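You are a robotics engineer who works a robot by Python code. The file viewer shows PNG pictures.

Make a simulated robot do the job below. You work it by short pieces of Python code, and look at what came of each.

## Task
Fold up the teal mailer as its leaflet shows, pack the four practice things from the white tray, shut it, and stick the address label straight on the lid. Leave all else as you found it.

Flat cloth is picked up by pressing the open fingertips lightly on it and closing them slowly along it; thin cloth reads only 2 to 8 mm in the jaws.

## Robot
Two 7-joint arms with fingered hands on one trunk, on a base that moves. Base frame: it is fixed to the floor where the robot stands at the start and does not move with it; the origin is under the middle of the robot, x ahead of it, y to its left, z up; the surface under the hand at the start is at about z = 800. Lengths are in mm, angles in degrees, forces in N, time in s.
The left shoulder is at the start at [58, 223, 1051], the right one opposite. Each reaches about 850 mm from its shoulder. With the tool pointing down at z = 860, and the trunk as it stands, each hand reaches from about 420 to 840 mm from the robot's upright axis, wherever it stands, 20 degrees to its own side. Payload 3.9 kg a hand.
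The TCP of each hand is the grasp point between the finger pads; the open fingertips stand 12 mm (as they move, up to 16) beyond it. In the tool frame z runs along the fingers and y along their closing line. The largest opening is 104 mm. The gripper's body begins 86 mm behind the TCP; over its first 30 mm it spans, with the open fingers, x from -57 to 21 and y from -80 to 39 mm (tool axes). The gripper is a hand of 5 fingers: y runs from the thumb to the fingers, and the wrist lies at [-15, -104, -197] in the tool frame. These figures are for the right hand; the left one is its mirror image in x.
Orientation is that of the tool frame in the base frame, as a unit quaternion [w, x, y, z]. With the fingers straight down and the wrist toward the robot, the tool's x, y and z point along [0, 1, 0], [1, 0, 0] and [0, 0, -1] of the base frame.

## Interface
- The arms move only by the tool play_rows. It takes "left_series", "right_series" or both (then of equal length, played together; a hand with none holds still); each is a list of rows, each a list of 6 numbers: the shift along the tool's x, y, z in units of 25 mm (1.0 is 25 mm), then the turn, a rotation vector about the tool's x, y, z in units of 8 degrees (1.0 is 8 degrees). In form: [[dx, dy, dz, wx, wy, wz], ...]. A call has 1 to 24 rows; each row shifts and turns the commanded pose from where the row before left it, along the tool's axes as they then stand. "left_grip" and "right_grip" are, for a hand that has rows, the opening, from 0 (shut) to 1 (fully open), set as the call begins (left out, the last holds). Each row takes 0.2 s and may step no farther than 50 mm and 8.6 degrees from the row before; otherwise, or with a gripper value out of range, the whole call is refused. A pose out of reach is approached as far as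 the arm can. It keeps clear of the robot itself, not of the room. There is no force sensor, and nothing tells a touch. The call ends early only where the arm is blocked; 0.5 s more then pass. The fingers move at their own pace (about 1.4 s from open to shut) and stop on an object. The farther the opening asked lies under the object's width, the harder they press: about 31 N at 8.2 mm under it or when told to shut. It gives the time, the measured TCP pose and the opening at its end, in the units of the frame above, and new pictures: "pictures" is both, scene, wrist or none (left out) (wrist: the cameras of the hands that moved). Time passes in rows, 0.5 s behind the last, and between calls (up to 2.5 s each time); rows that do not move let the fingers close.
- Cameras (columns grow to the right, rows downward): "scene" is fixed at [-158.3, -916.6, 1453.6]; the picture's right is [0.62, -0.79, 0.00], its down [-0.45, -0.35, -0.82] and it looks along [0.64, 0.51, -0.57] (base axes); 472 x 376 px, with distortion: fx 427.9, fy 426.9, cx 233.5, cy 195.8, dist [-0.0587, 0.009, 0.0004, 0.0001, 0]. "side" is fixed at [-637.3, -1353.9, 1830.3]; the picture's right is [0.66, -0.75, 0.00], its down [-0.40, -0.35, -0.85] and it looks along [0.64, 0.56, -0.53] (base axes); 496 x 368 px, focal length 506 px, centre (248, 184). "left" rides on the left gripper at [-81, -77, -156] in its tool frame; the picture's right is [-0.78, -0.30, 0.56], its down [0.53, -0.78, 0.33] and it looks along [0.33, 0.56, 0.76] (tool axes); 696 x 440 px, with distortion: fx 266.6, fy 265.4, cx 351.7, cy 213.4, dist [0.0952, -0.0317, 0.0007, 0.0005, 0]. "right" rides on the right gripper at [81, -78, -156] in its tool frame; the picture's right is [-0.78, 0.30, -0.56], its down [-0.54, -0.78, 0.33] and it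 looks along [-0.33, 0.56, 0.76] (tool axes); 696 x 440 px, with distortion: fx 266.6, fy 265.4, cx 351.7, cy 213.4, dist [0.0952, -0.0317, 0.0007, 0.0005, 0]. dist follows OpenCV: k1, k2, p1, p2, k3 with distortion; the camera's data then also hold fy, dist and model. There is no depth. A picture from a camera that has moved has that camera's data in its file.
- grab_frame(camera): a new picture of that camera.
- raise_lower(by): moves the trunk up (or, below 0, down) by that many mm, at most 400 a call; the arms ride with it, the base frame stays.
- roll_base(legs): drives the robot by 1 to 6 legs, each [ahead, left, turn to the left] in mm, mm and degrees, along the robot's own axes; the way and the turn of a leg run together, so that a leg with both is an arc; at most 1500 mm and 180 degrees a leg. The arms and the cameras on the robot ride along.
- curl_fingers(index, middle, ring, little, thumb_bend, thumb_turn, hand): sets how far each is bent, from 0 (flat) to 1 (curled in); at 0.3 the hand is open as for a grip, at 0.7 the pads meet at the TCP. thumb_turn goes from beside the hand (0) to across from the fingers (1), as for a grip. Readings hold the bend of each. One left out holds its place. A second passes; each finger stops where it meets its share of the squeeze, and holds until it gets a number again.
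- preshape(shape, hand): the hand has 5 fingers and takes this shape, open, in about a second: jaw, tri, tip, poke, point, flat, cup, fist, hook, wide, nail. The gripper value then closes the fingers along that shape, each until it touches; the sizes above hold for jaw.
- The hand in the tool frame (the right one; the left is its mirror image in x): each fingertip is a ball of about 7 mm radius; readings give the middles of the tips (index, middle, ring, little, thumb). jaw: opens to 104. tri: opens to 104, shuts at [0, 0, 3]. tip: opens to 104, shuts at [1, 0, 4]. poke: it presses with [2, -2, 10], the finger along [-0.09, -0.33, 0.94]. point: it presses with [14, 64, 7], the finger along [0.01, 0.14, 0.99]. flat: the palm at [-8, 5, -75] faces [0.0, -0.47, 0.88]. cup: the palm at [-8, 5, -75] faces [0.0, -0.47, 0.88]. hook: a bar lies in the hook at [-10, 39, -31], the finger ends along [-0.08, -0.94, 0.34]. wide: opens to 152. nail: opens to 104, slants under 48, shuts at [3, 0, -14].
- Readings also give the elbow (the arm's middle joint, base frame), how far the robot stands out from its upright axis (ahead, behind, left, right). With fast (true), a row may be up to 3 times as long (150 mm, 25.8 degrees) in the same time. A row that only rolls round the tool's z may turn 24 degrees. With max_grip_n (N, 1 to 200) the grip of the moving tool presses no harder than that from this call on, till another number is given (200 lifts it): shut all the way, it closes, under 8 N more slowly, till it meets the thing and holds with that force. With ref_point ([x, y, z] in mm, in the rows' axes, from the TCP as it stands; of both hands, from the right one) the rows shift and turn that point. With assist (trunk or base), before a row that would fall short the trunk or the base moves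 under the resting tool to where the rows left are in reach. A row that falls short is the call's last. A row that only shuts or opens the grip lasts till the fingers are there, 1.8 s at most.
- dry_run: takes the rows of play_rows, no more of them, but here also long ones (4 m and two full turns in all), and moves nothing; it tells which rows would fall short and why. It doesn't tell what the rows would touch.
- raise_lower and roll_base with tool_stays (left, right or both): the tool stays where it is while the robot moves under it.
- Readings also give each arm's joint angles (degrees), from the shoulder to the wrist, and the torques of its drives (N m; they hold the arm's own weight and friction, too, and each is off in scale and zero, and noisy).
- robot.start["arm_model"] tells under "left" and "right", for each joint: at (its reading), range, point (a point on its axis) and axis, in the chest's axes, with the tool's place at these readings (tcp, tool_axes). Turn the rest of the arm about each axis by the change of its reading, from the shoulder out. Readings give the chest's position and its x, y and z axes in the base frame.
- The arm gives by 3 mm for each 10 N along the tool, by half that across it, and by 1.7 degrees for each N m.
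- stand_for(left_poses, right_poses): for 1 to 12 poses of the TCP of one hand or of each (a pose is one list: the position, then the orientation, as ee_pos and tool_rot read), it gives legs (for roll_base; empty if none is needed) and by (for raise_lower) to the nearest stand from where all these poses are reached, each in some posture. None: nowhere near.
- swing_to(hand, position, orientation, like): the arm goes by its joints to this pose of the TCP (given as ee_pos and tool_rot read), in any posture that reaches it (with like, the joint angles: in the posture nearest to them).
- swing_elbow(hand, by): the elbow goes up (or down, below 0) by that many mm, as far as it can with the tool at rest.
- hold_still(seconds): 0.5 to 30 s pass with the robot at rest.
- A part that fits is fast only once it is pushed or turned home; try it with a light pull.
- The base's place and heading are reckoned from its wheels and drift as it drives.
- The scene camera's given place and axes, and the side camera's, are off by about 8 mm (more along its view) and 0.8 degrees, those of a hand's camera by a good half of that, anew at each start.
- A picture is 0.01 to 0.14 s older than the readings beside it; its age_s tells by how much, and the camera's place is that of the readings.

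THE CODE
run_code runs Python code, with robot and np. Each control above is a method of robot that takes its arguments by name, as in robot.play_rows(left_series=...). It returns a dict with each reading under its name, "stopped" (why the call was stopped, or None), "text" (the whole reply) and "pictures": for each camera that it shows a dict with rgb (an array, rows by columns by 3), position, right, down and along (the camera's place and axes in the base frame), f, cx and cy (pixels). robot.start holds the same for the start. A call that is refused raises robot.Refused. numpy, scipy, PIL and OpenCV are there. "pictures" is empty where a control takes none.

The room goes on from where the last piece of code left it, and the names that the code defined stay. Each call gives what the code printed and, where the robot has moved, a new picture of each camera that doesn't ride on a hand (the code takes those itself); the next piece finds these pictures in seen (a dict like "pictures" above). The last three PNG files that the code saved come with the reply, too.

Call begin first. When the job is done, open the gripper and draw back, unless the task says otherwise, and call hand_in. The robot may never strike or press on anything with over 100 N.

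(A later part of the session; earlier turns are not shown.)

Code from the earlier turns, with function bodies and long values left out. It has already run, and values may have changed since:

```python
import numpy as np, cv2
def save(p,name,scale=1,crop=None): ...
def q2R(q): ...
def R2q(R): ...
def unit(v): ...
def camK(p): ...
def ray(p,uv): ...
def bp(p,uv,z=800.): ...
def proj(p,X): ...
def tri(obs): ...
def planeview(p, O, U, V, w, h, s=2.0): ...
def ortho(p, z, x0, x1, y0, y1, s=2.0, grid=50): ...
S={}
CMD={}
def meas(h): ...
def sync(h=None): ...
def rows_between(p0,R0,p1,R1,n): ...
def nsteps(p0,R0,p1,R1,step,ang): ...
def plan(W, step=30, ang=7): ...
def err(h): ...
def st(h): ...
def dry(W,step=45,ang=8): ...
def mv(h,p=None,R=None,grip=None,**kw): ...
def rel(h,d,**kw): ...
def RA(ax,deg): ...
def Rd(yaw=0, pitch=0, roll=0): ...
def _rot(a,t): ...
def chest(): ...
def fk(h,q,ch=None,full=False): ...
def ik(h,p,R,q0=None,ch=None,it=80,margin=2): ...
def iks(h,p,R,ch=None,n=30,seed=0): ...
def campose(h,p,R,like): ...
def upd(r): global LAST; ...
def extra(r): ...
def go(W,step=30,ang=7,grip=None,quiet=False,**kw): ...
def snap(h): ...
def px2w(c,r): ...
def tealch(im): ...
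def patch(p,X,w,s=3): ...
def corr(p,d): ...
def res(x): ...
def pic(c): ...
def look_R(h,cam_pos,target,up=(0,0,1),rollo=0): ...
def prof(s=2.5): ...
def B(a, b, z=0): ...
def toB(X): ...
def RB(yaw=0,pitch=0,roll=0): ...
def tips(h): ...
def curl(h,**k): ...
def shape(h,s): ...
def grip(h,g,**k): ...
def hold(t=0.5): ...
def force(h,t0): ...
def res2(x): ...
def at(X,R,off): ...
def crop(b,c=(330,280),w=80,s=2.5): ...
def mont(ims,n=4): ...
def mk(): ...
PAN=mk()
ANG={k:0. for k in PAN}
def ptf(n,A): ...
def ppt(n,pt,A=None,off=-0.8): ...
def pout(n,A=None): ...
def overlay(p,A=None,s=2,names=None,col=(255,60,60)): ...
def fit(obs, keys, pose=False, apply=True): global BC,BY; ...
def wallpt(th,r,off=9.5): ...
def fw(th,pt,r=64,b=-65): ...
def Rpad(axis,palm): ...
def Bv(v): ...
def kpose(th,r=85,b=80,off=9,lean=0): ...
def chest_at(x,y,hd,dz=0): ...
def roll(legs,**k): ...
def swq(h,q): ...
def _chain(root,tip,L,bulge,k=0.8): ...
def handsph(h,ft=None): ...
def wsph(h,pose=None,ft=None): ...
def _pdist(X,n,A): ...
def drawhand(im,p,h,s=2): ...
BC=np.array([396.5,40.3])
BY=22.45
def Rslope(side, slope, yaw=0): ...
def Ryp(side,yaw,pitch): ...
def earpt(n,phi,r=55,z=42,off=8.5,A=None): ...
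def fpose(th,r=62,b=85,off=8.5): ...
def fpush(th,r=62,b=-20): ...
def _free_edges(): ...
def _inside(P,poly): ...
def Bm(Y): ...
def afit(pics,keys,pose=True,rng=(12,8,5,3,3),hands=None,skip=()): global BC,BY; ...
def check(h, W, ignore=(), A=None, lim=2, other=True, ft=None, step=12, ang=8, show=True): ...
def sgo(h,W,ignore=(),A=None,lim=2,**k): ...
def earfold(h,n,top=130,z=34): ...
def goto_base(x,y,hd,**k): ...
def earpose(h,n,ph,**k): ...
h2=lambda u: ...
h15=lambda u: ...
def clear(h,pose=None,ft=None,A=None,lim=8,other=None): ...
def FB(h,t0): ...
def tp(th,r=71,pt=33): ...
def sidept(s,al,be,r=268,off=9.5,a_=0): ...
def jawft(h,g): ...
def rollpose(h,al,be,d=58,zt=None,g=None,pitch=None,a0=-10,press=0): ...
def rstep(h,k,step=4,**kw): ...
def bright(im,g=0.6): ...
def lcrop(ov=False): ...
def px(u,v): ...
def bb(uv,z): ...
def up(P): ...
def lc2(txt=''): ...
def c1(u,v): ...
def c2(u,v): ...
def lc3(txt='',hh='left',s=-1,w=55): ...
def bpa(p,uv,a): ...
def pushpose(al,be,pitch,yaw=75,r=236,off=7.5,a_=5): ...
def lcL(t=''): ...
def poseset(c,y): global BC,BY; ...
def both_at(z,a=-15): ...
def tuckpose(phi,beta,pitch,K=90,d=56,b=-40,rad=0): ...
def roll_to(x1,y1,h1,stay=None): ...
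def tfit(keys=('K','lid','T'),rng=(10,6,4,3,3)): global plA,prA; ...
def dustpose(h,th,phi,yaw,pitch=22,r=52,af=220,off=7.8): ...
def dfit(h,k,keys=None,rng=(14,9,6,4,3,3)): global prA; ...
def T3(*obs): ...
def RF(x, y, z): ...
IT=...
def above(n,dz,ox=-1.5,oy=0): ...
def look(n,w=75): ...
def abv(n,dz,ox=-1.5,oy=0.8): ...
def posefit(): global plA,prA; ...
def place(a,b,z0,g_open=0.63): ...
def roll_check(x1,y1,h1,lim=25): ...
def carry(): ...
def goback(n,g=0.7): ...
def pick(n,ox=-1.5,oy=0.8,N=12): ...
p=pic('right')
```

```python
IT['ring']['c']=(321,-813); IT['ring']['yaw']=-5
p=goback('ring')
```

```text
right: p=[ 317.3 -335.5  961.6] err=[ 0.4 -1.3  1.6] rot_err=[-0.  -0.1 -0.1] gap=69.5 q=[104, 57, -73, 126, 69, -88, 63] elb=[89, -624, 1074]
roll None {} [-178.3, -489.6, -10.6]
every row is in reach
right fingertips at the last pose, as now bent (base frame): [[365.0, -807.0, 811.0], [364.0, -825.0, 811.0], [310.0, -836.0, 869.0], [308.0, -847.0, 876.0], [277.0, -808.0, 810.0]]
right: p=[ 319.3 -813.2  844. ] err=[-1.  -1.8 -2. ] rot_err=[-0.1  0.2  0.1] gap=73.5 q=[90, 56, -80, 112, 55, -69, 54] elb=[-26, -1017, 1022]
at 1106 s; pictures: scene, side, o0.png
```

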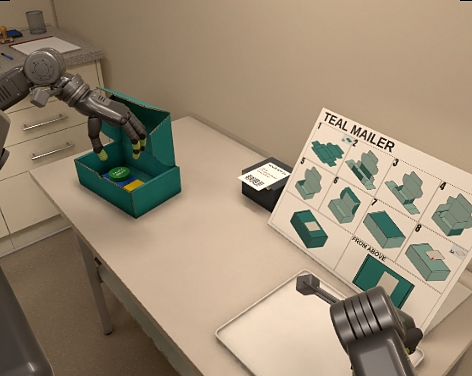

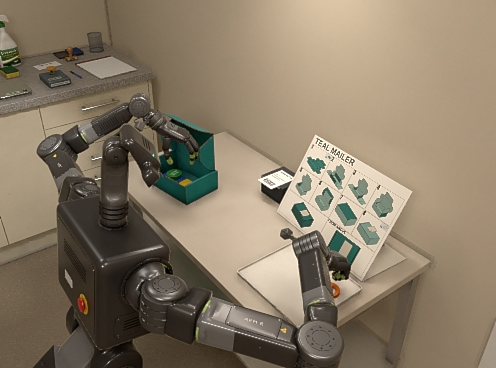

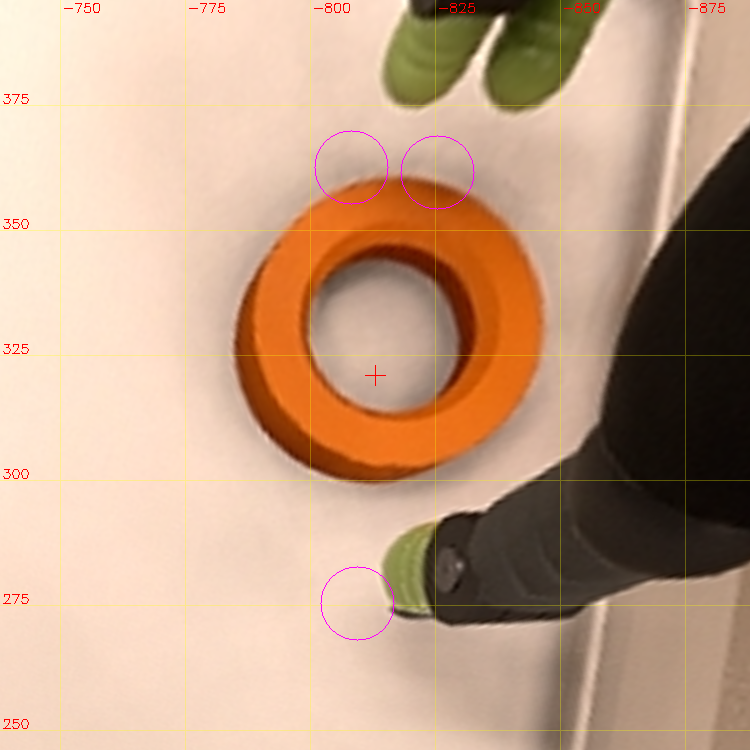

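```python
import inspect
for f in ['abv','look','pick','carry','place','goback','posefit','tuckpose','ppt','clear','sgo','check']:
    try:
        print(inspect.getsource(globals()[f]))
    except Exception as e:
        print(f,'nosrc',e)
print(IT)
st('right'); st('left')
```

```text
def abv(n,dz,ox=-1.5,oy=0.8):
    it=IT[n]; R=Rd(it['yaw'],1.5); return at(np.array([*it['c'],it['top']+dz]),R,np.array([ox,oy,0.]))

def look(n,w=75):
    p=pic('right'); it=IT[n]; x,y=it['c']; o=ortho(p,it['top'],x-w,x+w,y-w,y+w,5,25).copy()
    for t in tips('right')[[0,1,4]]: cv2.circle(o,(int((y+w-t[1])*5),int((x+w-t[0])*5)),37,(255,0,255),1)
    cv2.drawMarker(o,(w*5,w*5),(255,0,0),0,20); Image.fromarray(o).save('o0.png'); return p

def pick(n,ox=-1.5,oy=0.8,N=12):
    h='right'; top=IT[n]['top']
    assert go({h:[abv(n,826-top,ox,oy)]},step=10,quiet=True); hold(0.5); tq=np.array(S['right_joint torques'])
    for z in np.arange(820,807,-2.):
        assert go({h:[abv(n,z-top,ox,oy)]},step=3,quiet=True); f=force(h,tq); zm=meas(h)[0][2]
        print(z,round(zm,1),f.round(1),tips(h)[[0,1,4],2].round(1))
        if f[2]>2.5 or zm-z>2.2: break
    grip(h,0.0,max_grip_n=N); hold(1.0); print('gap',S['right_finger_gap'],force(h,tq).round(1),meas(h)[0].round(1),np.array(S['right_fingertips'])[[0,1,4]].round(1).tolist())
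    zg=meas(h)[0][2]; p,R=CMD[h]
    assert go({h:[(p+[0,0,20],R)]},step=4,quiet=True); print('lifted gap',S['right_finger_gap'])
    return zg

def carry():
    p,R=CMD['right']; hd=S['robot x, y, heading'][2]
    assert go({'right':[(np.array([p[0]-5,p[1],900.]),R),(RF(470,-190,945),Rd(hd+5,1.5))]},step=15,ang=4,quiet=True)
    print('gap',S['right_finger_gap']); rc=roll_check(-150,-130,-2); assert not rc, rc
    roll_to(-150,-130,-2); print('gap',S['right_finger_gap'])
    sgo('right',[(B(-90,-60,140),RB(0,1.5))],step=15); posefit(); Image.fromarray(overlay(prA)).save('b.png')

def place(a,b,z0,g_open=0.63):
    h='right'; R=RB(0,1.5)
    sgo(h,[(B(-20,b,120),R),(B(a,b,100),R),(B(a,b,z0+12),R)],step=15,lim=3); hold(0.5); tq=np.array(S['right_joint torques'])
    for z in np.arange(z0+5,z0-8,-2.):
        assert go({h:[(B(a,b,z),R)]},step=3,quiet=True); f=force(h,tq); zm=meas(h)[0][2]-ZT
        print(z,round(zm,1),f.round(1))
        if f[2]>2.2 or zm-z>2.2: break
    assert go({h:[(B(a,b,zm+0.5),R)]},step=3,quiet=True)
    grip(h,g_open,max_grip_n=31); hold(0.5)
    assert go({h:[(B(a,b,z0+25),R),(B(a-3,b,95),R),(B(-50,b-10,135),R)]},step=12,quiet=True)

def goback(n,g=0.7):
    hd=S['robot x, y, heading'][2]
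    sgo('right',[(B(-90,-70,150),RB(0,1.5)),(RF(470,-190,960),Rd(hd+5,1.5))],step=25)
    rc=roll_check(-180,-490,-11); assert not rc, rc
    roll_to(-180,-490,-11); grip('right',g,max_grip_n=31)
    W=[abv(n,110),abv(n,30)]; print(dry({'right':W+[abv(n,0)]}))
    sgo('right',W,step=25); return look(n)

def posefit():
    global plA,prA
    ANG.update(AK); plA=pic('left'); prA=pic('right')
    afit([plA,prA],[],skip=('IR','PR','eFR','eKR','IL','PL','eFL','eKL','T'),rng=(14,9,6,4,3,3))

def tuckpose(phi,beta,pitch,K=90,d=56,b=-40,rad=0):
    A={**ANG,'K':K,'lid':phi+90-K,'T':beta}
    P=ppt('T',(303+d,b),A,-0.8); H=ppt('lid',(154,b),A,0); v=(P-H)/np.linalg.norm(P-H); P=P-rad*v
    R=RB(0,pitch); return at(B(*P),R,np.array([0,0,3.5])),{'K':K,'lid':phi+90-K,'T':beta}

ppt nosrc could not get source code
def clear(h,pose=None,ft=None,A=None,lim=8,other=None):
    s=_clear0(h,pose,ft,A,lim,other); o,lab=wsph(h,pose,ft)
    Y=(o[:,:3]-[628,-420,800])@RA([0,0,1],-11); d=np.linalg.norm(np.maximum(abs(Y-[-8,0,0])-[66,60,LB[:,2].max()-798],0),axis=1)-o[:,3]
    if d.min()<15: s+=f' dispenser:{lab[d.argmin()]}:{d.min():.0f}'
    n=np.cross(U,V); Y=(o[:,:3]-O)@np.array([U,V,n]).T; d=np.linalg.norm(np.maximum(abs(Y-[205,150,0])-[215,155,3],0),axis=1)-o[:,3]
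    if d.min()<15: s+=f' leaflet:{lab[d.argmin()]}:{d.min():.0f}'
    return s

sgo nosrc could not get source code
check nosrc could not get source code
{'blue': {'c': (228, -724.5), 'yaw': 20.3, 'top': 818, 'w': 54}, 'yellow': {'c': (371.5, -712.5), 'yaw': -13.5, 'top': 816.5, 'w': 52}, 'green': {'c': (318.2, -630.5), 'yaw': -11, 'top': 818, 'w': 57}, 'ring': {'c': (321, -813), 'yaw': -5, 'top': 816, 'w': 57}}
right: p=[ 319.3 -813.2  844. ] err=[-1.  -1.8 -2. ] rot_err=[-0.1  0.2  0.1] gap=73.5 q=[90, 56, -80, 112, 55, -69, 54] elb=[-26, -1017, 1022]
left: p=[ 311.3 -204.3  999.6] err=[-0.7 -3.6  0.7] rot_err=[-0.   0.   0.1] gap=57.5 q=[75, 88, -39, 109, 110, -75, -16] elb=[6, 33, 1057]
at 1106 s; pictures: none, as the robot has not moved
```

```python
IT['ring']['c']=(331.0,-817.0)
assert go({'right':[abv('ring',30,0,0)]},step=10,quiet=True)
p=look('ring'); save(p,'a.png',2)
```

```text
at 1107 s; pictures: scene, side, o0.png, a.png
```

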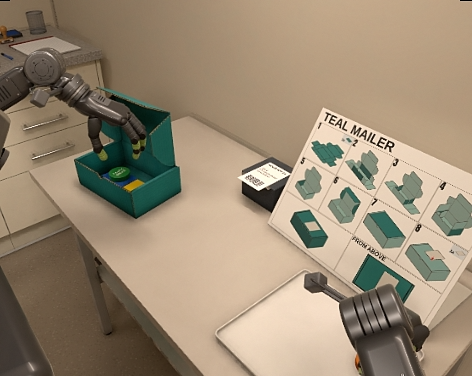

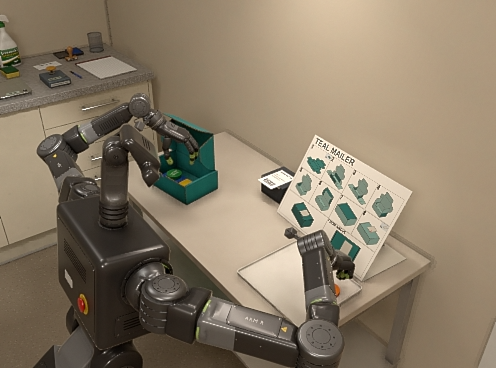

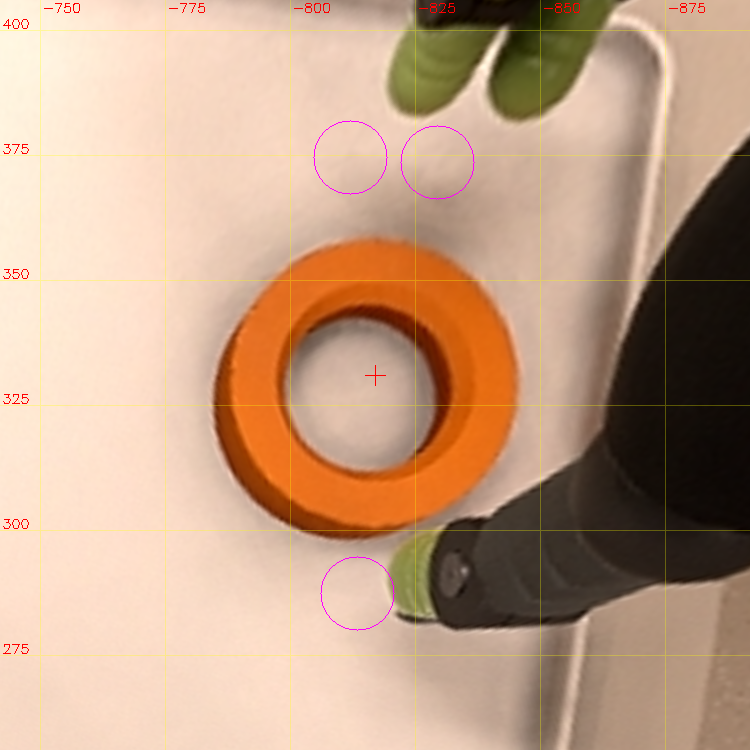

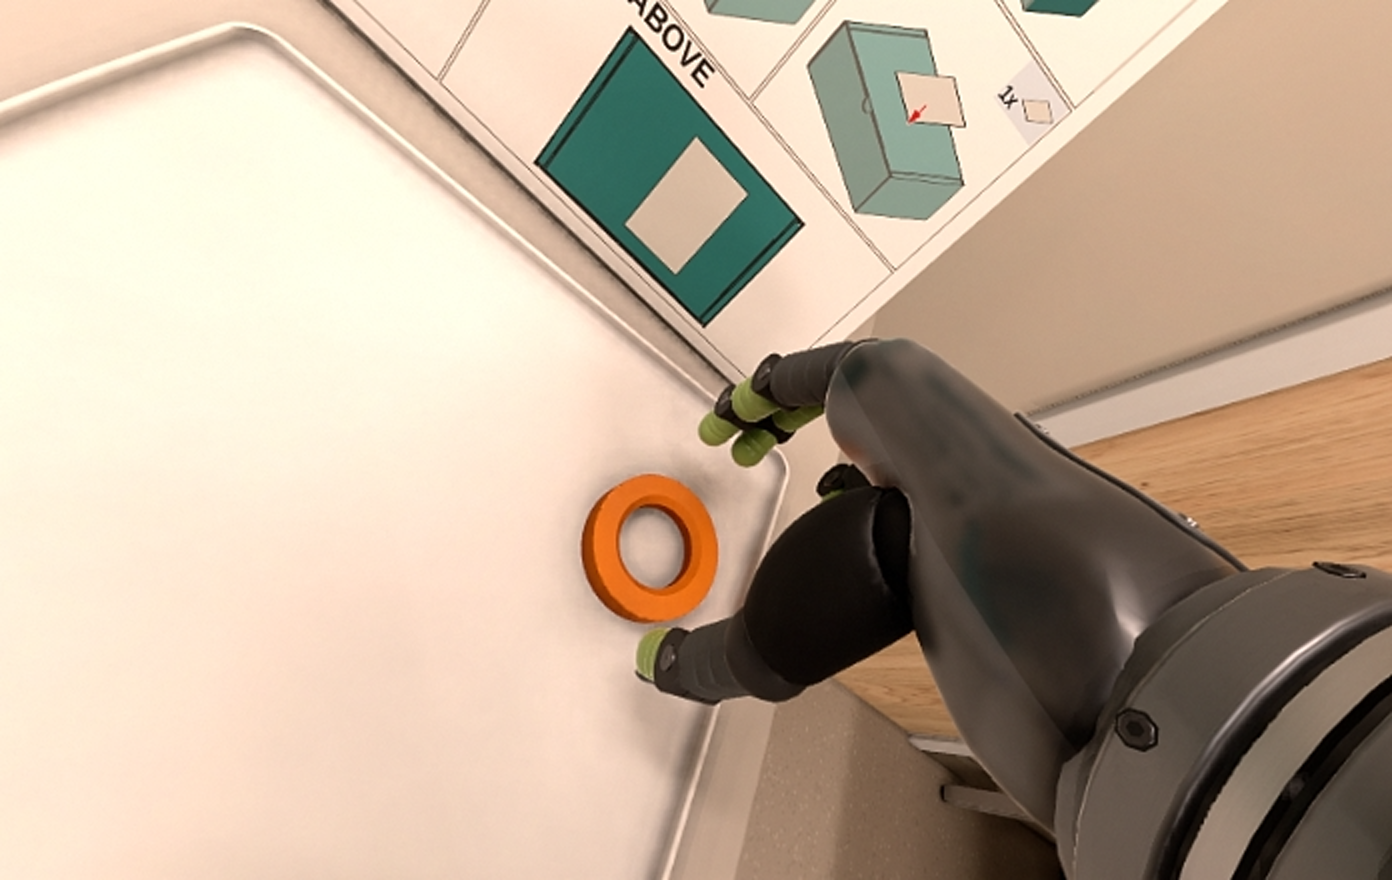

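```python
pleaf=p
IT['ring']['c']=(329.7,-816.7)
zg=pick('ring',0,0); print(zg)
p=pic('right'); save(p,'a.png',2)
```

```text
820.0 819.1 [-0.2 -0.   0.2] [815.8 817.1 814.6]
818.0 817.0 [ 0.1 -0.2  0.3] [813.7 815.  812.5]
816.0 816.9 [-0.9 -0.7  3.6] [813.7 815.  812.2]
gap 48.2 [-1.2  0.2  3.2] [ 329.1 -817.6  815.9] [[8.7, 28.3, 4.0], [-8.8, 27.0, 4.0], [0.3, -38.7, 2.1]]
lifted gap 48.6
815.9
at 1115 s; pictures: scene, side, a.png
```

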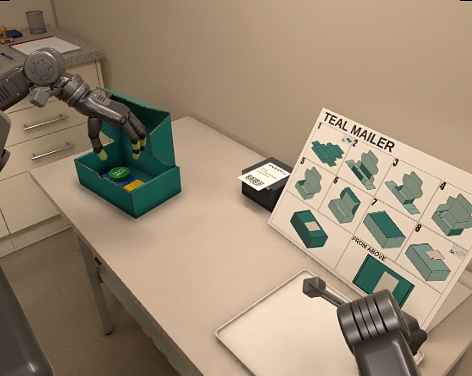

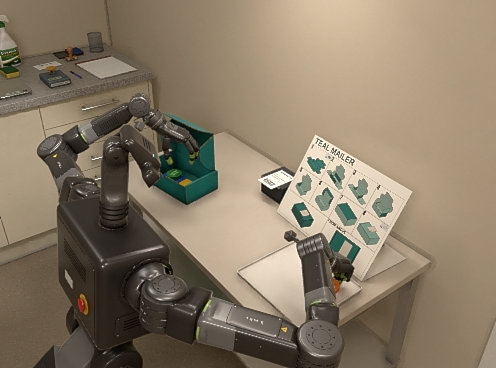

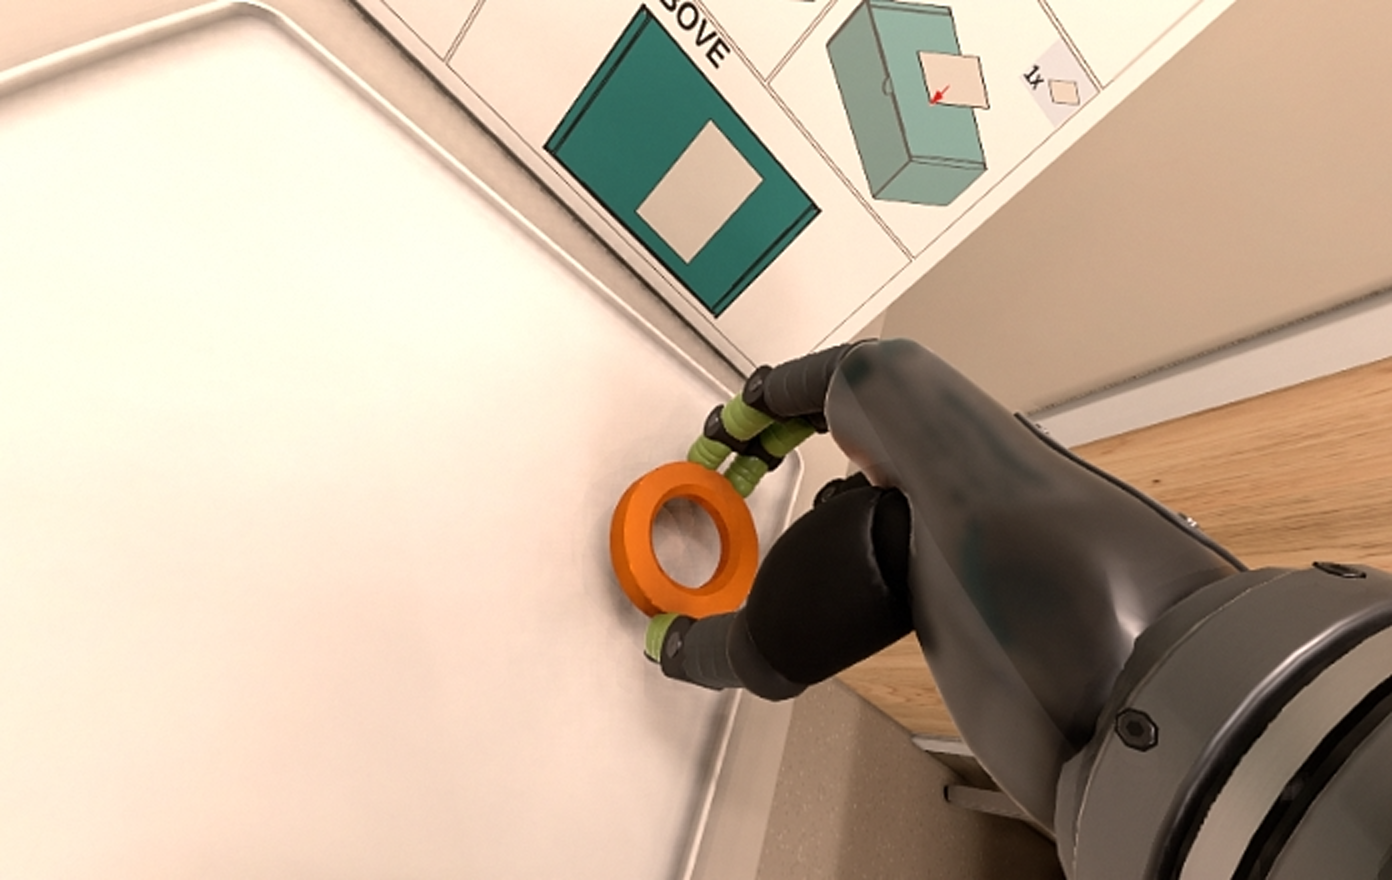

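```python
pleaf2=p
carry()
print(BC,BY)
```

```text
gap 48.6
roll None {} [-154.2, -129.9, -2.1]
gap 48.4
right: p=[ 322.6 -127.3  942.8] err=[0.5 1.3 1.3] rot_err=[-0.2  0.   0.1] gap=48.4 q=[105, 16, -79, 111, 60, -100, 88] elb=[210, -443, 1086]
{} [409. -69.] -0.73 med 0.49 n 176
[409. -69.] -0.7254111287680707
at 1124 s; pictures: scene, side, b.png
```

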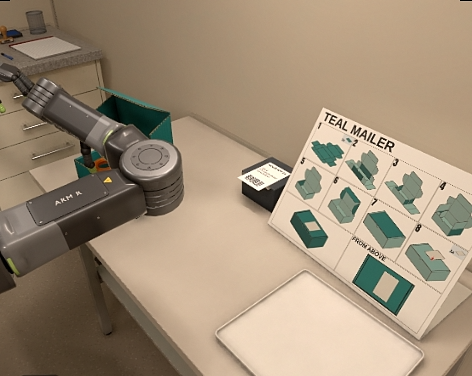

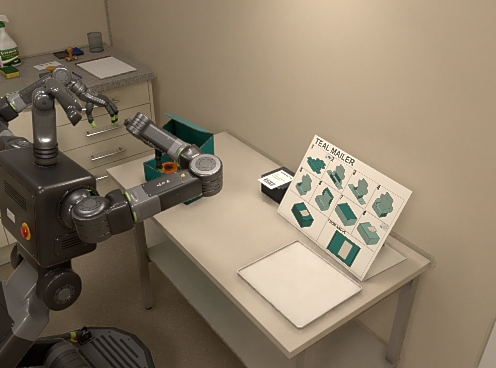

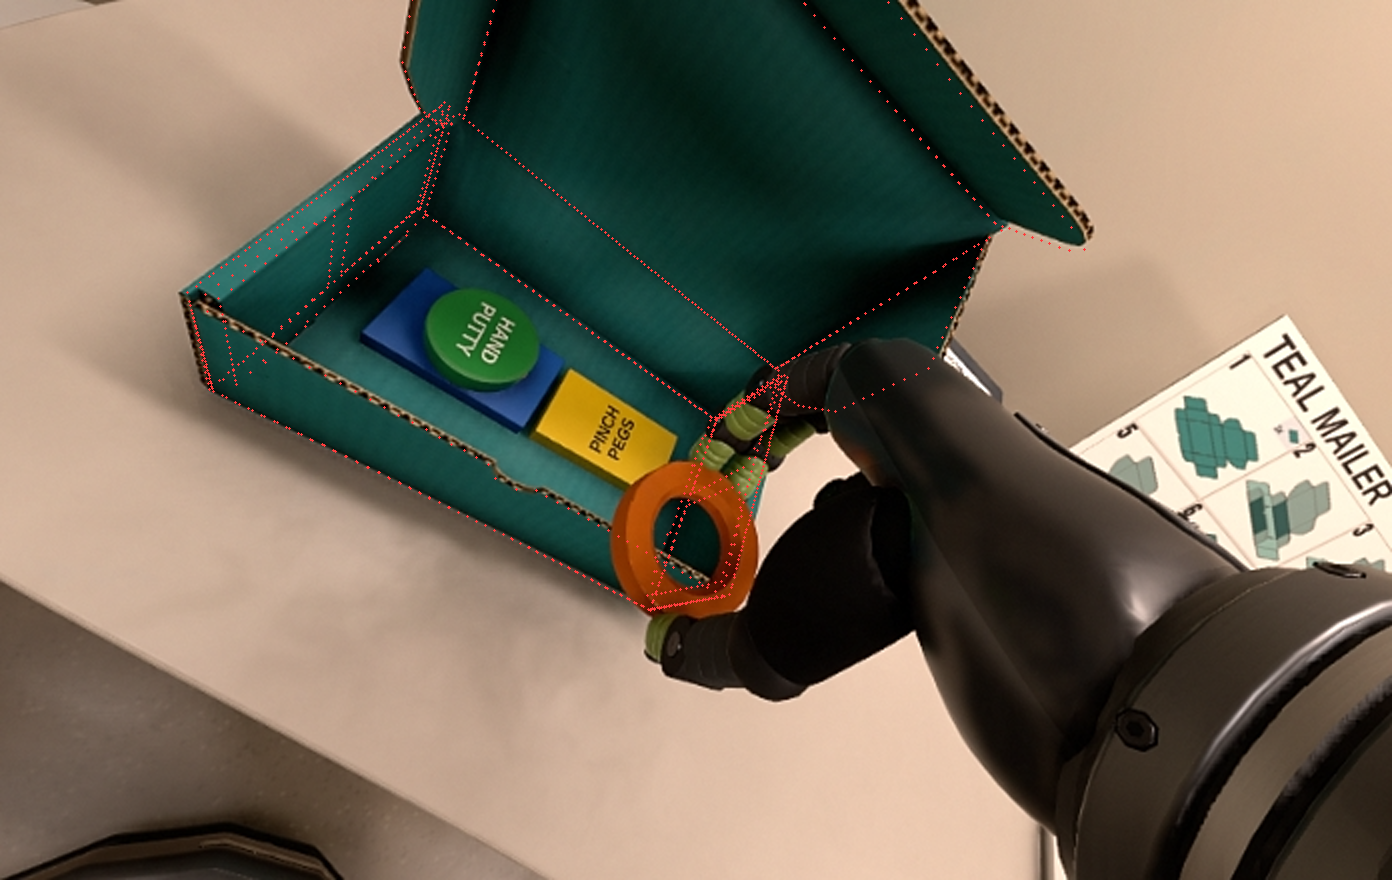

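```python
place(8,-45,26,g_open=0.7)
p=pic('right'); save(p,'a.png',2); st('right')
```

```text
right: p=[ 418.1 -113.2  839.7] err=[1.7 0.9 0.2] rot_err=[-0.1 -0.   0.1] gap=47.7 q=[95, 12, -88, 92, 48, -84, 80] elb=[220, -421, 1031]
31.0 29.8 [-0.6 -0.4  0.8]
29.0 28.7 [-1.  -0.7  1.2]
27.0 26.7 [-0.4 -0.4  1.5]
25.0 26.3 [-0.2 -0.2  3.7]
right: p=[ 357.6 -122.8  938.4] err=[-0.7  0.5  1.9] rot_err=[ 0.  -0.1 -0.1] gap=74.9 q=[104, 15, -80, 104, 58, -96, 83] elb=[214, -435, 1082]
at 1136 s; pictures: scene, side, a.png
```

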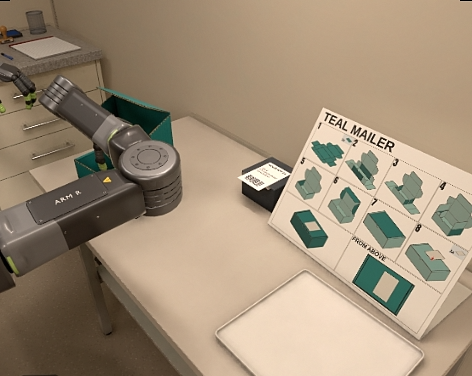

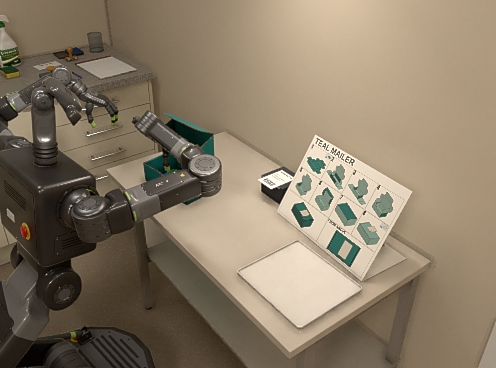

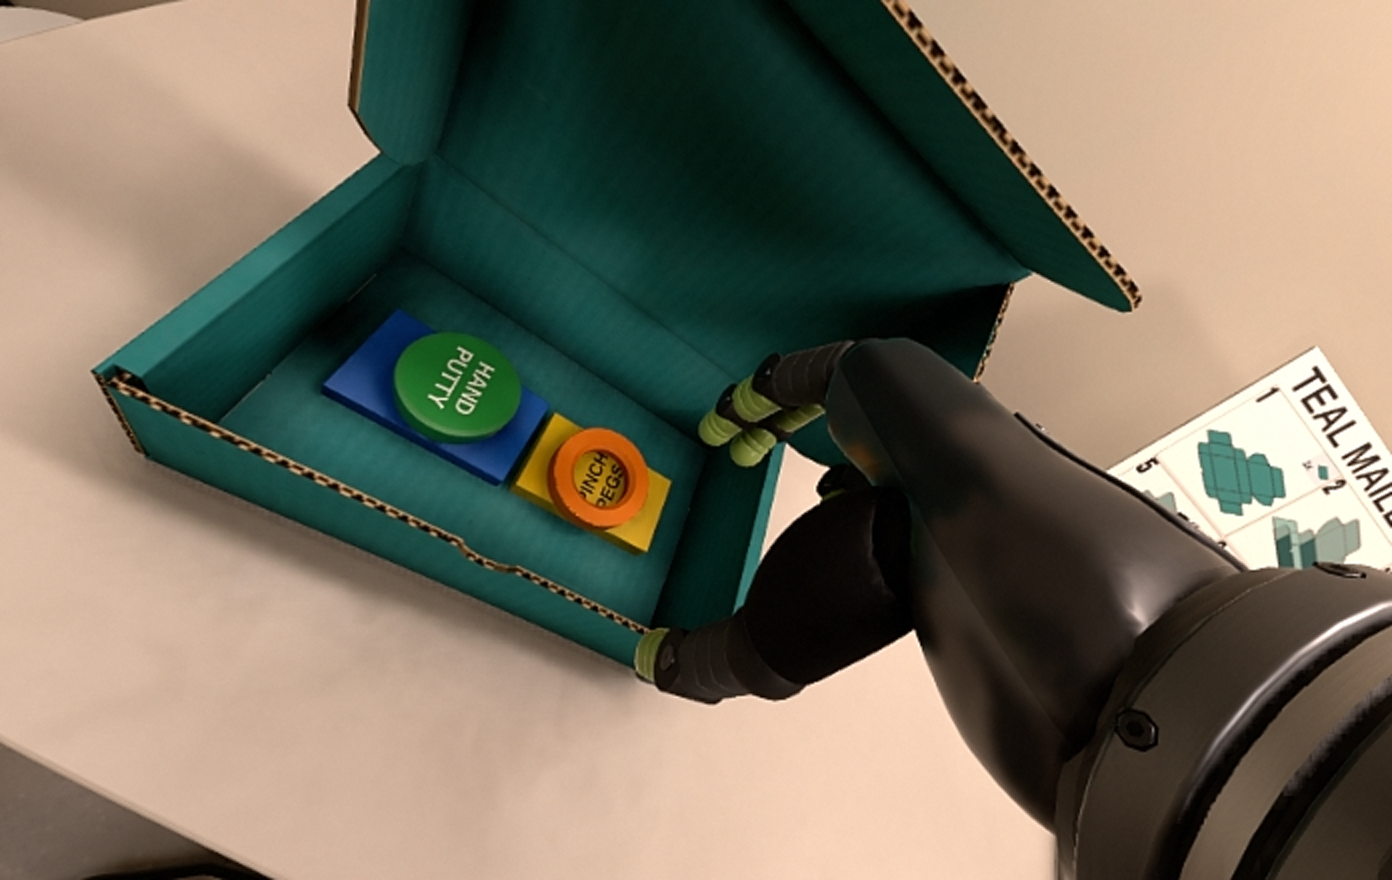

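```python
for k,v in PAN.items(): print(k,v if len(str(v))<420 else str(v)[:420])
print(ANG)
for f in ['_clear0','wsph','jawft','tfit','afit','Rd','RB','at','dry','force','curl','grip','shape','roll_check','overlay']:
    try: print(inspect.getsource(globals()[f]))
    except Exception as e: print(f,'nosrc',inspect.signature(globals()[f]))
def AL(el,T,K=88.5): return {**ANG,'K':K,'lid':180-K-el,'T':T}
for el,T in [(88,60),(45,88),(33,105),(28,105),(23,105),(0,90)]:
    A=AL(el,T); print(el,T,'crease',ppt('T',(303,0),A,0).round(1),'tip',ppt('T',(374,0),A,0).round(1),'outer',ppt('T',(374,0),A,-0.8).round(1))
print(ppt('F',(-154.5,50),ANG,0),ppt('F',(-154.5,50),ANG,0.8))
print(jawft('right',0.65).round(1))
print({k:v for k,v in S.items() if 'chest' in k or 'trunk' in k})
print([ (j['range']) for j in robot.start['arm_model']['right']['joints']] if 'joints' in robot.start['arm_model']['right'] else robot.start['arm_model']['right'])
```

```text
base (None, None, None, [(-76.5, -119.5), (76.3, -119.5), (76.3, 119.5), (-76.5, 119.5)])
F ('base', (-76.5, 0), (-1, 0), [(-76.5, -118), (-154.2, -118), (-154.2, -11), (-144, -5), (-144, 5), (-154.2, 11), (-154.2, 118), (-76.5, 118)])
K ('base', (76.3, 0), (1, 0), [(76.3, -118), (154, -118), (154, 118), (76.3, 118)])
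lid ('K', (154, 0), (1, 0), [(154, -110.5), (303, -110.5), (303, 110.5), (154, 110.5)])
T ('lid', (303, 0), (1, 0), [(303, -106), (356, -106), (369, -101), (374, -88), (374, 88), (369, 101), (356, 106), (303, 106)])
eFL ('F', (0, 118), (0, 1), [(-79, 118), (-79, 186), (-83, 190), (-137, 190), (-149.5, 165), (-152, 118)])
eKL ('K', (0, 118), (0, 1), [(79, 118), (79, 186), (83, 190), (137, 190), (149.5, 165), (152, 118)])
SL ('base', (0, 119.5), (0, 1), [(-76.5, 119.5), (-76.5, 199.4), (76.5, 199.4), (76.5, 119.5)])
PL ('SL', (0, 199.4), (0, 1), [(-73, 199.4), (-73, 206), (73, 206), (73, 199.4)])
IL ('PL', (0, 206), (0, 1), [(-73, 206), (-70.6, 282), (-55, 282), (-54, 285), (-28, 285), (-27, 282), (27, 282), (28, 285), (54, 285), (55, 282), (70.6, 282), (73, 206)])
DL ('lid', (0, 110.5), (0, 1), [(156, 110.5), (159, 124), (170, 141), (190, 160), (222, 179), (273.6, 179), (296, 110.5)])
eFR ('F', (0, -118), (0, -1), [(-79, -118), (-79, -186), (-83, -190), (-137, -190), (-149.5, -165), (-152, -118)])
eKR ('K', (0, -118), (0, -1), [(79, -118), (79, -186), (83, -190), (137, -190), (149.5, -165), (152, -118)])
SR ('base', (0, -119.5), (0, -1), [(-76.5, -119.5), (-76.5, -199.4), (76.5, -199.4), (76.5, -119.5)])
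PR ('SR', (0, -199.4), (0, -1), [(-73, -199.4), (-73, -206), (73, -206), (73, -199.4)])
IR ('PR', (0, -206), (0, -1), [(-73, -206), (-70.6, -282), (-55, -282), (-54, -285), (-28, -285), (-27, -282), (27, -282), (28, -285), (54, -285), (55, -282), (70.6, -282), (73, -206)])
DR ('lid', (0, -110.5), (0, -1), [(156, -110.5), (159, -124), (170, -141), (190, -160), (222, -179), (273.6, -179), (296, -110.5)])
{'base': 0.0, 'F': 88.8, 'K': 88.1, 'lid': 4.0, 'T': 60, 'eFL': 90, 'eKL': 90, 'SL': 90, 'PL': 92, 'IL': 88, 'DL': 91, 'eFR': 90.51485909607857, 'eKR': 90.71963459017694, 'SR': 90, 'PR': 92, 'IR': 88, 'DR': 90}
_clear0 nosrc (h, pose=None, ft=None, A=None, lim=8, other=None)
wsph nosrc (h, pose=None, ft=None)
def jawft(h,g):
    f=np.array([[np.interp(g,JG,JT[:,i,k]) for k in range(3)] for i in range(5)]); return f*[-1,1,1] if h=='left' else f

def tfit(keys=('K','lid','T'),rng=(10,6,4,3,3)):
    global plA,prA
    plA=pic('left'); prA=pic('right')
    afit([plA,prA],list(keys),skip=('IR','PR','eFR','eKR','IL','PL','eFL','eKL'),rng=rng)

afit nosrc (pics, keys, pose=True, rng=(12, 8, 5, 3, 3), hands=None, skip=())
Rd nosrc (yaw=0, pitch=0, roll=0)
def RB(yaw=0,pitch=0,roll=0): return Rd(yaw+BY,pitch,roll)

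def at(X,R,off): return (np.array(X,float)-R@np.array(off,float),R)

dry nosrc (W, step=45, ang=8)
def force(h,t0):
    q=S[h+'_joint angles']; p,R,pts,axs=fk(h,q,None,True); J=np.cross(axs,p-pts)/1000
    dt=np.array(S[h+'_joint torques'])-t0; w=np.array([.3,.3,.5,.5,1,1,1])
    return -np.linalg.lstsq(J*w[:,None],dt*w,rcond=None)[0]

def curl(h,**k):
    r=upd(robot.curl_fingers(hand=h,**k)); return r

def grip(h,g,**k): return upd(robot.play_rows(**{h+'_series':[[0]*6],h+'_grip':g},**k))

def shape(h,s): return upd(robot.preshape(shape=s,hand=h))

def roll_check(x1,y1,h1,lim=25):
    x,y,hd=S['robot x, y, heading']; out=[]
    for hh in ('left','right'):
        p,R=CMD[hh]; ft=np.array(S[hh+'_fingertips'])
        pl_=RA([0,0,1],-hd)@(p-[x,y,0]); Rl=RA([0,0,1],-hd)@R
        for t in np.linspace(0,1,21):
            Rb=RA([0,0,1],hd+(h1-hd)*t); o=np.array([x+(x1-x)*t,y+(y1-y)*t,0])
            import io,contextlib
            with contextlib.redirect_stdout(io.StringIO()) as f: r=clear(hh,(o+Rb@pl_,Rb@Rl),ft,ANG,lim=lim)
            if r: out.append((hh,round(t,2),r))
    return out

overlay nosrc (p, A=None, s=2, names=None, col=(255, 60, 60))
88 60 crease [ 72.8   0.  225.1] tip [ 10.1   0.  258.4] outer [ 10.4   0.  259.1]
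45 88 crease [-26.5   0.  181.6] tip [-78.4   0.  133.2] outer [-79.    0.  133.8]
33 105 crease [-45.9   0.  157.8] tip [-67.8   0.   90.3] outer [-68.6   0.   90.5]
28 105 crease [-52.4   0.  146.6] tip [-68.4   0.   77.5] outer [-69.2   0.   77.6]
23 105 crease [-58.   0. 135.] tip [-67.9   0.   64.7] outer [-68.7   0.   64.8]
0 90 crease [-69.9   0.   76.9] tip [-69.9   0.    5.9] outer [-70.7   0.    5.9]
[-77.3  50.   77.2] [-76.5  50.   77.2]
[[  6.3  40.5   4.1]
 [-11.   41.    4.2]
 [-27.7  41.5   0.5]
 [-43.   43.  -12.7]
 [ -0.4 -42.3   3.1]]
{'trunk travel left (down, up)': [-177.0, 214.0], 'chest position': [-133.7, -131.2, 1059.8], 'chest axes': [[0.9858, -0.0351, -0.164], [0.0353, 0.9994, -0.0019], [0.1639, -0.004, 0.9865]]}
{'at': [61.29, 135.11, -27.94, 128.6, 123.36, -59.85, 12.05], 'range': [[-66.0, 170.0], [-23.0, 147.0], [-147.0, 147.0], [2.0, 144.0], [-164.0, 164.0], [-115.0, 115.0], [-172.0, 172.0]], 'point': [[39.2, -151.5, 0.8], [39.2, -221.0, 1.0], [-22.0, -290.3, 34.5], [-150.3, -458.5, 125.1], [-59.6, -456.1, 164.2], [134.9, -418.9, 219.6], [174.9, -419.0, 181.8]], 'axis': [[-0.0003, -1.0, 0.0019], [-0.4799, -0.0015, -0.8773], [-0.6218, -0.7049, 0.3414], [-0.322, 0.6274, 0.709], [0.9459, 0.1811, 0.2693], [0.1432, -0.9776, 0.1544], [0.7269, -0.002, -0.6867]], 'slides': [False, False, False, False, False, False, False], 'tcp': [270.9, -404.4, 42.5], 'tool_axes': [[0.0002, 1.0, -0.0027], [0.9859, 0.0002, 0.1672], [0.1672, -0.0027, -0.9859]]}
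at 1136 s; pictures: none, as the robot has not moved
```

```python
GJ=0.65; FTJ=jawft('right',GJ)
def thpose(el,T,d,pitch,out=0,b=0,r=8.3,yaw=0,K=88.5):
    A=AL(el,T,K); P=ppt('T',(303+d,b),A,-0.8-r-out)
    return at(B(*P),RB(yaw,pitch),FTJ[4]),A
def lidgap(pose,A,ft=None):
    ft=FTJ if ft is None else ft
    p,R=pose; H=ppt('lid',(154,0),A,0); E=ppt('lid',(303,0),A,0); n=(ppt('lid',(154,0),A,-1)-H); u=(E-H)/149
    Q=np.array([toB(p+R@t) for t in ft])
    return ((Q-H)@u).round(0),((Q-H)@n-0.8-8.3).round(1)
KEY=[(88,60,8),(82,68,8),(76,75,8),(70,80,8),(64,84,8),(58,87,9),(52,89,10),(46,92,12),(41,96,14),(37,100,16),(33,103,18),(30,104,19),(27,104,20),(24,103.5,20),(22,103,20)]
PATH=[]
for el,T,pi_ in KEY:
    d=59-8*np.radians((88-el)+(T-60)-(pi_-8)); pose,A=thpose(el,T,d,pi_); PATH.append((pose,A,d))
    print(el,T,round(d,1),toB(pose[0]).round(0),'thumb',toB(pose[0]+pose[1]@FTJ[4]).round(0),[x[:2] for x in lidgap(pose,A)],clear('right',pose,FTJ,A,lim=6))
W=[(B(-90,-40,200),RB(0,8)),(B(-90,-20,310),RB(0,8)),(B(50,0,310),RB(0,8))]+[x[0] for x in PATH]
print(dry({'right':W[:8]}))
print(dry({'right':W[-1:]}))
```

```text
88 60 59.0 [ 66.   0. 270.] thumb [ 25.  -0. 261.] [array([193., 193.]), array([27.2, 27.7])] T:thumb3:-1
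82 68 57.0 [ 46.   0. 255.] thumb [  4.   0. 246.] [array([177., 177.]), array([24.7, 25.2])] T:thumb3:-1
76 75 55.2 [ 29.   0. 240.] thumb [-13.   0. 231.] [array([162., 162.]), array([22.8, 23.2])] T:thumb3:-1
70 80 53.7 [ 15.   0. 225.] thumb [-27.   0. 216.] [array([148., 148.]), array([21.1, 21.5])] T:thumb3:-1
64 84 52.3 [  3.   0. 210.] thumb [-39.  -0. 201.] [array([136., 136.]), array([19. , 19.4])] T:thumb3:-1
58 87 51.2 [ -8.   0. 195.] thumb [-49.  -0. 186.] [array([127., 126.]), array([16.9, 17.3])] T:thumb3:-1
52 89 50.2 [-17.   0. 181.] thumb [-58.  -0. 171.] [array([118., 118.]), array([14.3, 14.7])] T:thumb3:-1
46 92 49.2 [-25.   0. 166.] thumb [-65.  -0. 154.] [array([111., 111.]), array([12. , 12.3])] T:thumb3:-1
41 96 48.2 [-28.   0. 153.] thumb [-69.  -0. 140.] [array([104., 104.]), array([10.2, 10.5])] T:thumb3:-1
37 100 47.4 [-30.   0. 143.] thumb [-70.   0. 128.] [array([98., 98.]), array([9.2, 9.4])] T:thumb3:-1
33 103 46.7 [-31.   0. 133.] thumb [-70.  -0. 117.] [array([94., 93.]), array([8.1, 8.4])] T:thumb3:-1
30 104 46.3 [-32.   0. 126.] thumb [-71.   0. 109.] [array([91., 90.]), array([6.7, 6.9])] T:thumb3:-1
27 104 46.0 [-34.   0. 119.] thumb [-73.  -0. 102.] [array([89., 88.]), array([5. , 5.2])] lid:index3:5 lid:middle3:5 T:thumb3:-1
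24 103.5 45.7 [-36.   0. 112.] thumb [-74.   0.  94.] [array([86., 86.]), array([2.2, 2.4])] lid:index3:2 lid:middle3:2 lid:ring3:5 T:thumb3:-1
22 103 45.5 [-36.   0. 107.] thumb [-75.  -0.  89.] [array([85., 84.]), array([0.3, 0.5])] lid:index3:0 lid:middle3:0 lid:ring3:4 T:thumb3:-1
every row is in reach
right fingertips at the last pose, as now bent (base frame): [[456.0, -60.0, 1014.0], [455.0, -77.0, 1014.0], [396.0, -93.0, 1065.0], [394.0, -105.0, 1072.0], [368.0, -68.0, 1002.0]]
every row is in reach
right fingertips at the last pose, as now bent (base frame): [[415.0, -59.0, 920.0], [415.0, -76.0, 920.0], [346.0, -92.0, 958.0], [343.0, -104.0, 964.0], [332.0, -67.0, 891.0]]
at 1136 s; pictures: scene, side
```

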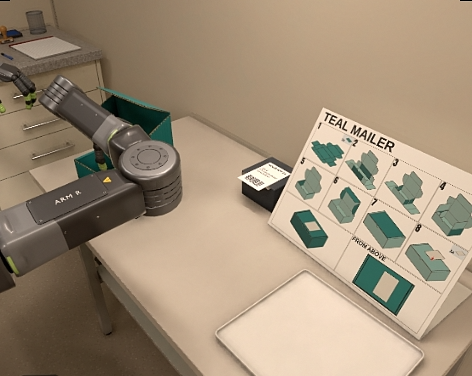

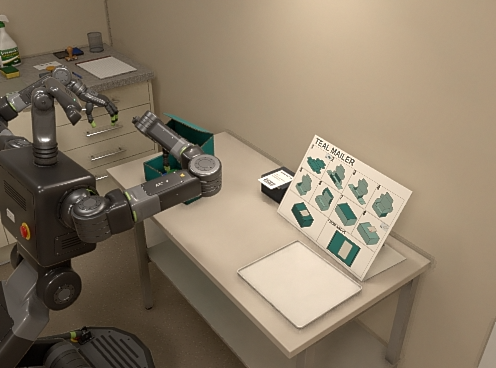

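```python
sgo('right',[(B(-130,-70,190),RB(0,5))],step=20)
shape('right','jaw'); grip('right',GJ,max_grip_n=31)
rc=roll_check(-112,-100,-3); print(rc)
if not rc:
    roll_to(-112,-100,-3)
    st('right'); st('left')
    FTL=jawft('left',1.0)
    for yaw,pit in [(-87,10),(-87,25),(-75,20),(-60,20)]:
        pose=at(B(88,-5,55),RB(yaw,pit),FTL[0])
        print(yaw,pit,toB(pose[0]).round(0),[toB(pose[0]+pose[1]@t).round(0).tolist() for t in FTL])
        for i in (6,9,14):
            print('   ',clear('left',pose,FTL,PATH[i][1],lim=15,other=wsph('right',PATH[i][0],FTJ)))
        print(dry({'left':[(pose[0]+[0,120,120],pose[1]),pose]})[:300])
    print(dry({'right':W[:8]})[:200]); print(dry({'right':[PATH[-1][0]]})[:200])
```

```text
right: p=[ 277.7 -137.   992.7] err=[-0.4  0.3  1.2] rot_err=[ 0.  -0.  -0.1] gap=74.9 q=[118, 18, -82, 119, 71, -99, 97] elb=[192, -452, 1160]
[]
roll None {} [-109.1, -101.2, -3.0]
right: p=[ 319.3 -113.8  992.8] err=[0. 0. 0.] rot_err=[0. 0. 0.] gap=67.2 q=[118, 18, -82, 119, 71, -100, 97] elb=[229, -429, 1164]
left: p=[ 335.5  248.6 1000.8] err=[0. 0. 0.] rot_err=[0. 0. 0.] gap=57.5 q=[74, 88, -38, 110, 110, -75, -16] elb=[4, 444, 1055]
-87 10 [91. 53. 48.] [[88.0, -5.0, 55.0], [105.0, -5.0, 54.0], [122.0, -4.0, 58.0], [137.0, 2.0, 76.0], [88.0, 111.0, 36.0]]
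    K:thumb2:-4 K:index2:-2 K:thumb3:-1 lid:index2:-2 lid:thumb2:-2 lid:thumb1:-0 eKL:thumb2:-4 eKL:thumb3:-1 eKL:thumb1:2 SL:thumb2:-3 SL:thumb1:-0 SL:thumb3:0 PL:thumb2:1 PL:thumb1:2 IL:thumb2:1 IL:thumb1:2 IL:thumb3:6 DL:thumb2:-1 DL:thumb1:-0
    K:thumb2:-4 K:index2:-2 K:thumb3:-1 lid:index2:-2 lid:thumb2:-2 lid:thumb1:1 eKL:thumb2:-4 eKL:thumb3:-1 eKL:thumb1:2 SL:thumb2:-3 SL:thumb1:-0 SL:thumb3:0 PL:thumb2:1 PL:thumb1:2 IL:thumb2:1 IL:thumb1:2 IL:thumb3:6 DL:thumb2:-1 DL:thumb1:1
    K:thumb2:-4 K:index2:-2 K:thumb3:-1 lid:index2:-2 lid:thumb2:-2 lid:thumb1:1 eKL:thumb2:-4 eKL:thumb3:-1 eKL:thumb1:2 SL:thumb2:-3 SL:thumb1:-0 SL:thumb3:0 PL:thumb2:1 PL:thumb1:2 IL:thumb2:1 IL:thumb1:2 IL:thumb3:6 DL:thumb2:-0 DL:thumb1:1 DL:thumb3:13
every row is in reach
left fingertips at the last pose, as now bent (base frame): [[498.0, -54.0, 851.0], [515.0, -53.0, 851.0], [531.0, -52.0, 855.0], [547.0, -51.0, 867.0], [501.0, 18.0, 840.0]]
-87 25 [91. 49. 33.] [[88.0, -5.0, 55.0], [105.0, -6.0, 54.0], [122.0, -3.0, 58.0], [136.0, 8.0, 74.0], [88.0, 102.0, 7.0]]
    base:thumb3:5 base:thumb2:15 K:thumb1:-10 K:thumb2:-5 K:index2:-2 lid:thumb1:-8 lid:index1:-2 lid:index2:-2 eKL:thumb1:-10 eKL:thumb2:-5 eKL:thumb3:0 SL:thumb1:-8 SL:thumb2:-4 SL:thumb3:1 PL:thumb1:-6 PL:thumb2:12 IL:thumb1:-5 IL:thumb2:3 IL:thumb3:6 DL:thumb1:-8 DL:thumb2:12 table:thumb3:-0
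    base:thumb3:5 base:thumb2:15 K:thumb1:-10 K:thumb2:-5 K:index2:-2 lid:thumb1:-8 lid:index2:-2 lid:index1:-1 eKL:thumb1:-10 eKL:thumb2:-5 eKL:thumb3:0 SL:thumb1:-8 SL:thumb2:-4 SL:thumb3:1 PL:thumb1:-6 PL:thumb2:12 IL:thumb1:-5 IL:thumb2:3 IL:thumb3:6 DL:thumb1:-7 DL:thumb2:11 table:thumb3:-0
    base:thumb3:5 base:thumb2:15 K:thumb1:-10 K:thumb2:-5 K:index2:-2 lid:thumb1:-8 lid:index2:-2 lid:index1:-1 eKL:thumb1:-10 eKL:thumb2:-5 eKL:thumb3:0 SL:thumb1:-8 SL:thumb2:-4 SL:thumb3:1 PL:thumb1:-6 PL:thumb2:12 IL:thumb1:-5 IL:thumb2:3 IL:thumb3:6 DL:thumb1:-7 DL:thumb2:9 table:thumb3:-0
every row is in reach
left fingertips at the last pose, as now bent (base frame): [[498.0, -56.0, 845.0], [515.0, -55.0, 845.0], [531.0, -54.0, 850.0], [547.0, -49.0, 861.0], [501.0, 10.0, 816.0]]
-75 20 [79. 50. 38.] [[88.0, -5.0, 55.0], [105.0, -2.0, 54.0], [121.0, 4.0, 58.0], [133.0, 16.0, 75.0], [65.0, 103.0, 16.0]]
    base:thumb3:8 K:index2:-5 K:index3:-2 K:index1:-2 lid:thumb1:-15 lid:index2:-5 lid:index1:-4 eKL:thumb1:-14 eKL:thumb2:-11 eKL:thumb3:-6 SL:thumb1:-12 SL:thumb2:-9 SL:thumb3:-5 PL:thumb1:-14 PL:thumb2:-2 IL:thumb1:-14 IL:thumb2:-9 IL:thumb3:-8 DL:thumb1:-15 DL:thumb2:-4 DL:palm:7 table:thumb3:9
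    base:thumb3:8 K:index2:-5 K:index3:-2 K:index1:-2 lid:thumb1:-15 lid:index2:-5 lid:index1:-3 eKL:thumb1:-14 eKL:thumb2:-11 eKL:thumb3:-6 SL:thumb1:-12 SL:thumb2:-9 SL:thumb3:-5 PL:thumb1:-14 PL:thumb2:-2 IL:thumb1:-14 IL:thumb2:-9 IL:thumb3:-8 DL:thumb1:-14 DL:thumb2:-5 table:thumb3:9
    base:thumb3:8 K:index2:-5 K:index3:-2 K:index1:-2 lid:thumb1:-11 lid:index2:-5 lid:index1:-2 eKL:thumb1:-14 eKL:thumb2:-11 eKL:thumb3:-6 SL:thumb1:-12 SL:thumb2:-9 SL:thumb3:-5 PL:thumb1:-14 PL:thumb2:-2 IL:thumb1:-14 IL:thumb2:-9 IL:thumb3:-8 DL:thumb1:-13 DL:thumb2:-5 DL:thumb3:14 table:thumb3:9
every row is in reach
left fingertips at the last pose, as now bent (base frame): [[493.0, -56.0, 848.0], [510.0, -51.0, 848.0], [525.0, -47.0, 852.0], [540.0, -40.0, 863.0], [482.0, 12.0, 824.0]]
-60 20 [65. 46. 38.] [[88.0, -5.0, 55.0], [103.0, 2.0, 54.0], [118.0, 12.0, 58.0], [126.0, 27.0, 75.0], [38.0, 94.0, 16.0]]
    base:thumb3:8 K:index2:-9 K:index3:-4 K:index1:-1 lid:palm:-19 lid:index1:-8 lid:index2:-8 T:cam:5 eKL:thumb1:-2 eKL:thumb2:1 eKL:thumb3:5 SL:thumb1:-0 SL:thumb2:3 SL:thumb3:6 PL:thumb1:-4 PL:thumb2:1 IL:thumb1:-7 IL:thumb2:-4 IL:thumb3:-1 DL:palm:-16 DL:thumb1:-9 DL:thumb2:-6 table:thumb3:9
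    base:thumb3:8 K:index2:-9 K:index3:-4 K:index1:-1 lid:thumb1:-13 lid:index2:-8 lid:index1:-6 eKL:thumb1:-2 eKL:thumb2:1 eKL:thumb3:5 SL:thumb1:-0 SL:thumb2:3 SL:thumb3:6 PL:thumb1:-4 PL:thumb2:1 IL:thumb1:-7 IL:thumb2:-4 IL:thumb3:-1 DL:thumb1:-10 DL:thumb2:-7 DL:palm:2 table:thumb3:9
    base:thumb3:8 K:index2:-9 K:index3:-4 K:index1:-1 lid:thumb1:-13 lid:index2:-8 lid:index1:-4 eKL:thumb1:-2 eKL:thumb2:1 eKL:thumb3:5 SL:thumb1:-0 SL:thumb2:3 SL:thumb3:6 PL:thumb1:-4 PL:thumb2:1 IL:thumb1:-7 IL:thumb2:-4 IL:thumb3:-1 DL:thumb1:-10 DL:thumb2:-7 DL:thumb3:4 table:thumb3:9
every row is in reach
left fingertips at the last pose, as now bent (base frame): [[488.0, -57.0, 848.0], [503.0, -49.0, 848.0], [517.0, -41.0, 852.0], [529.0, -30.0, 863.0], [460.0, 5.0, 824.0]]
every row is in reach
right fingertips at the last pose, as now bent (base frame): [[453.0, -63.0, 1013.0], [452.0, -80.0, 1013.0], [452.0, -96.0, 1017.0], [452.0, -112.0, 1030.0], [370.0, -68.0, 1002
every row is in reach
right fingertips at the last pose, as now bent (base frame): [[412.0, -63.0, 918.0], [412.0, -80.0, 918.0], [410.0, -96.0, 922.0], [407.0, -112.0, 935.0], [334.0, -68.0, 891.0]]
at 1142 s; pictures: scene, side
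```

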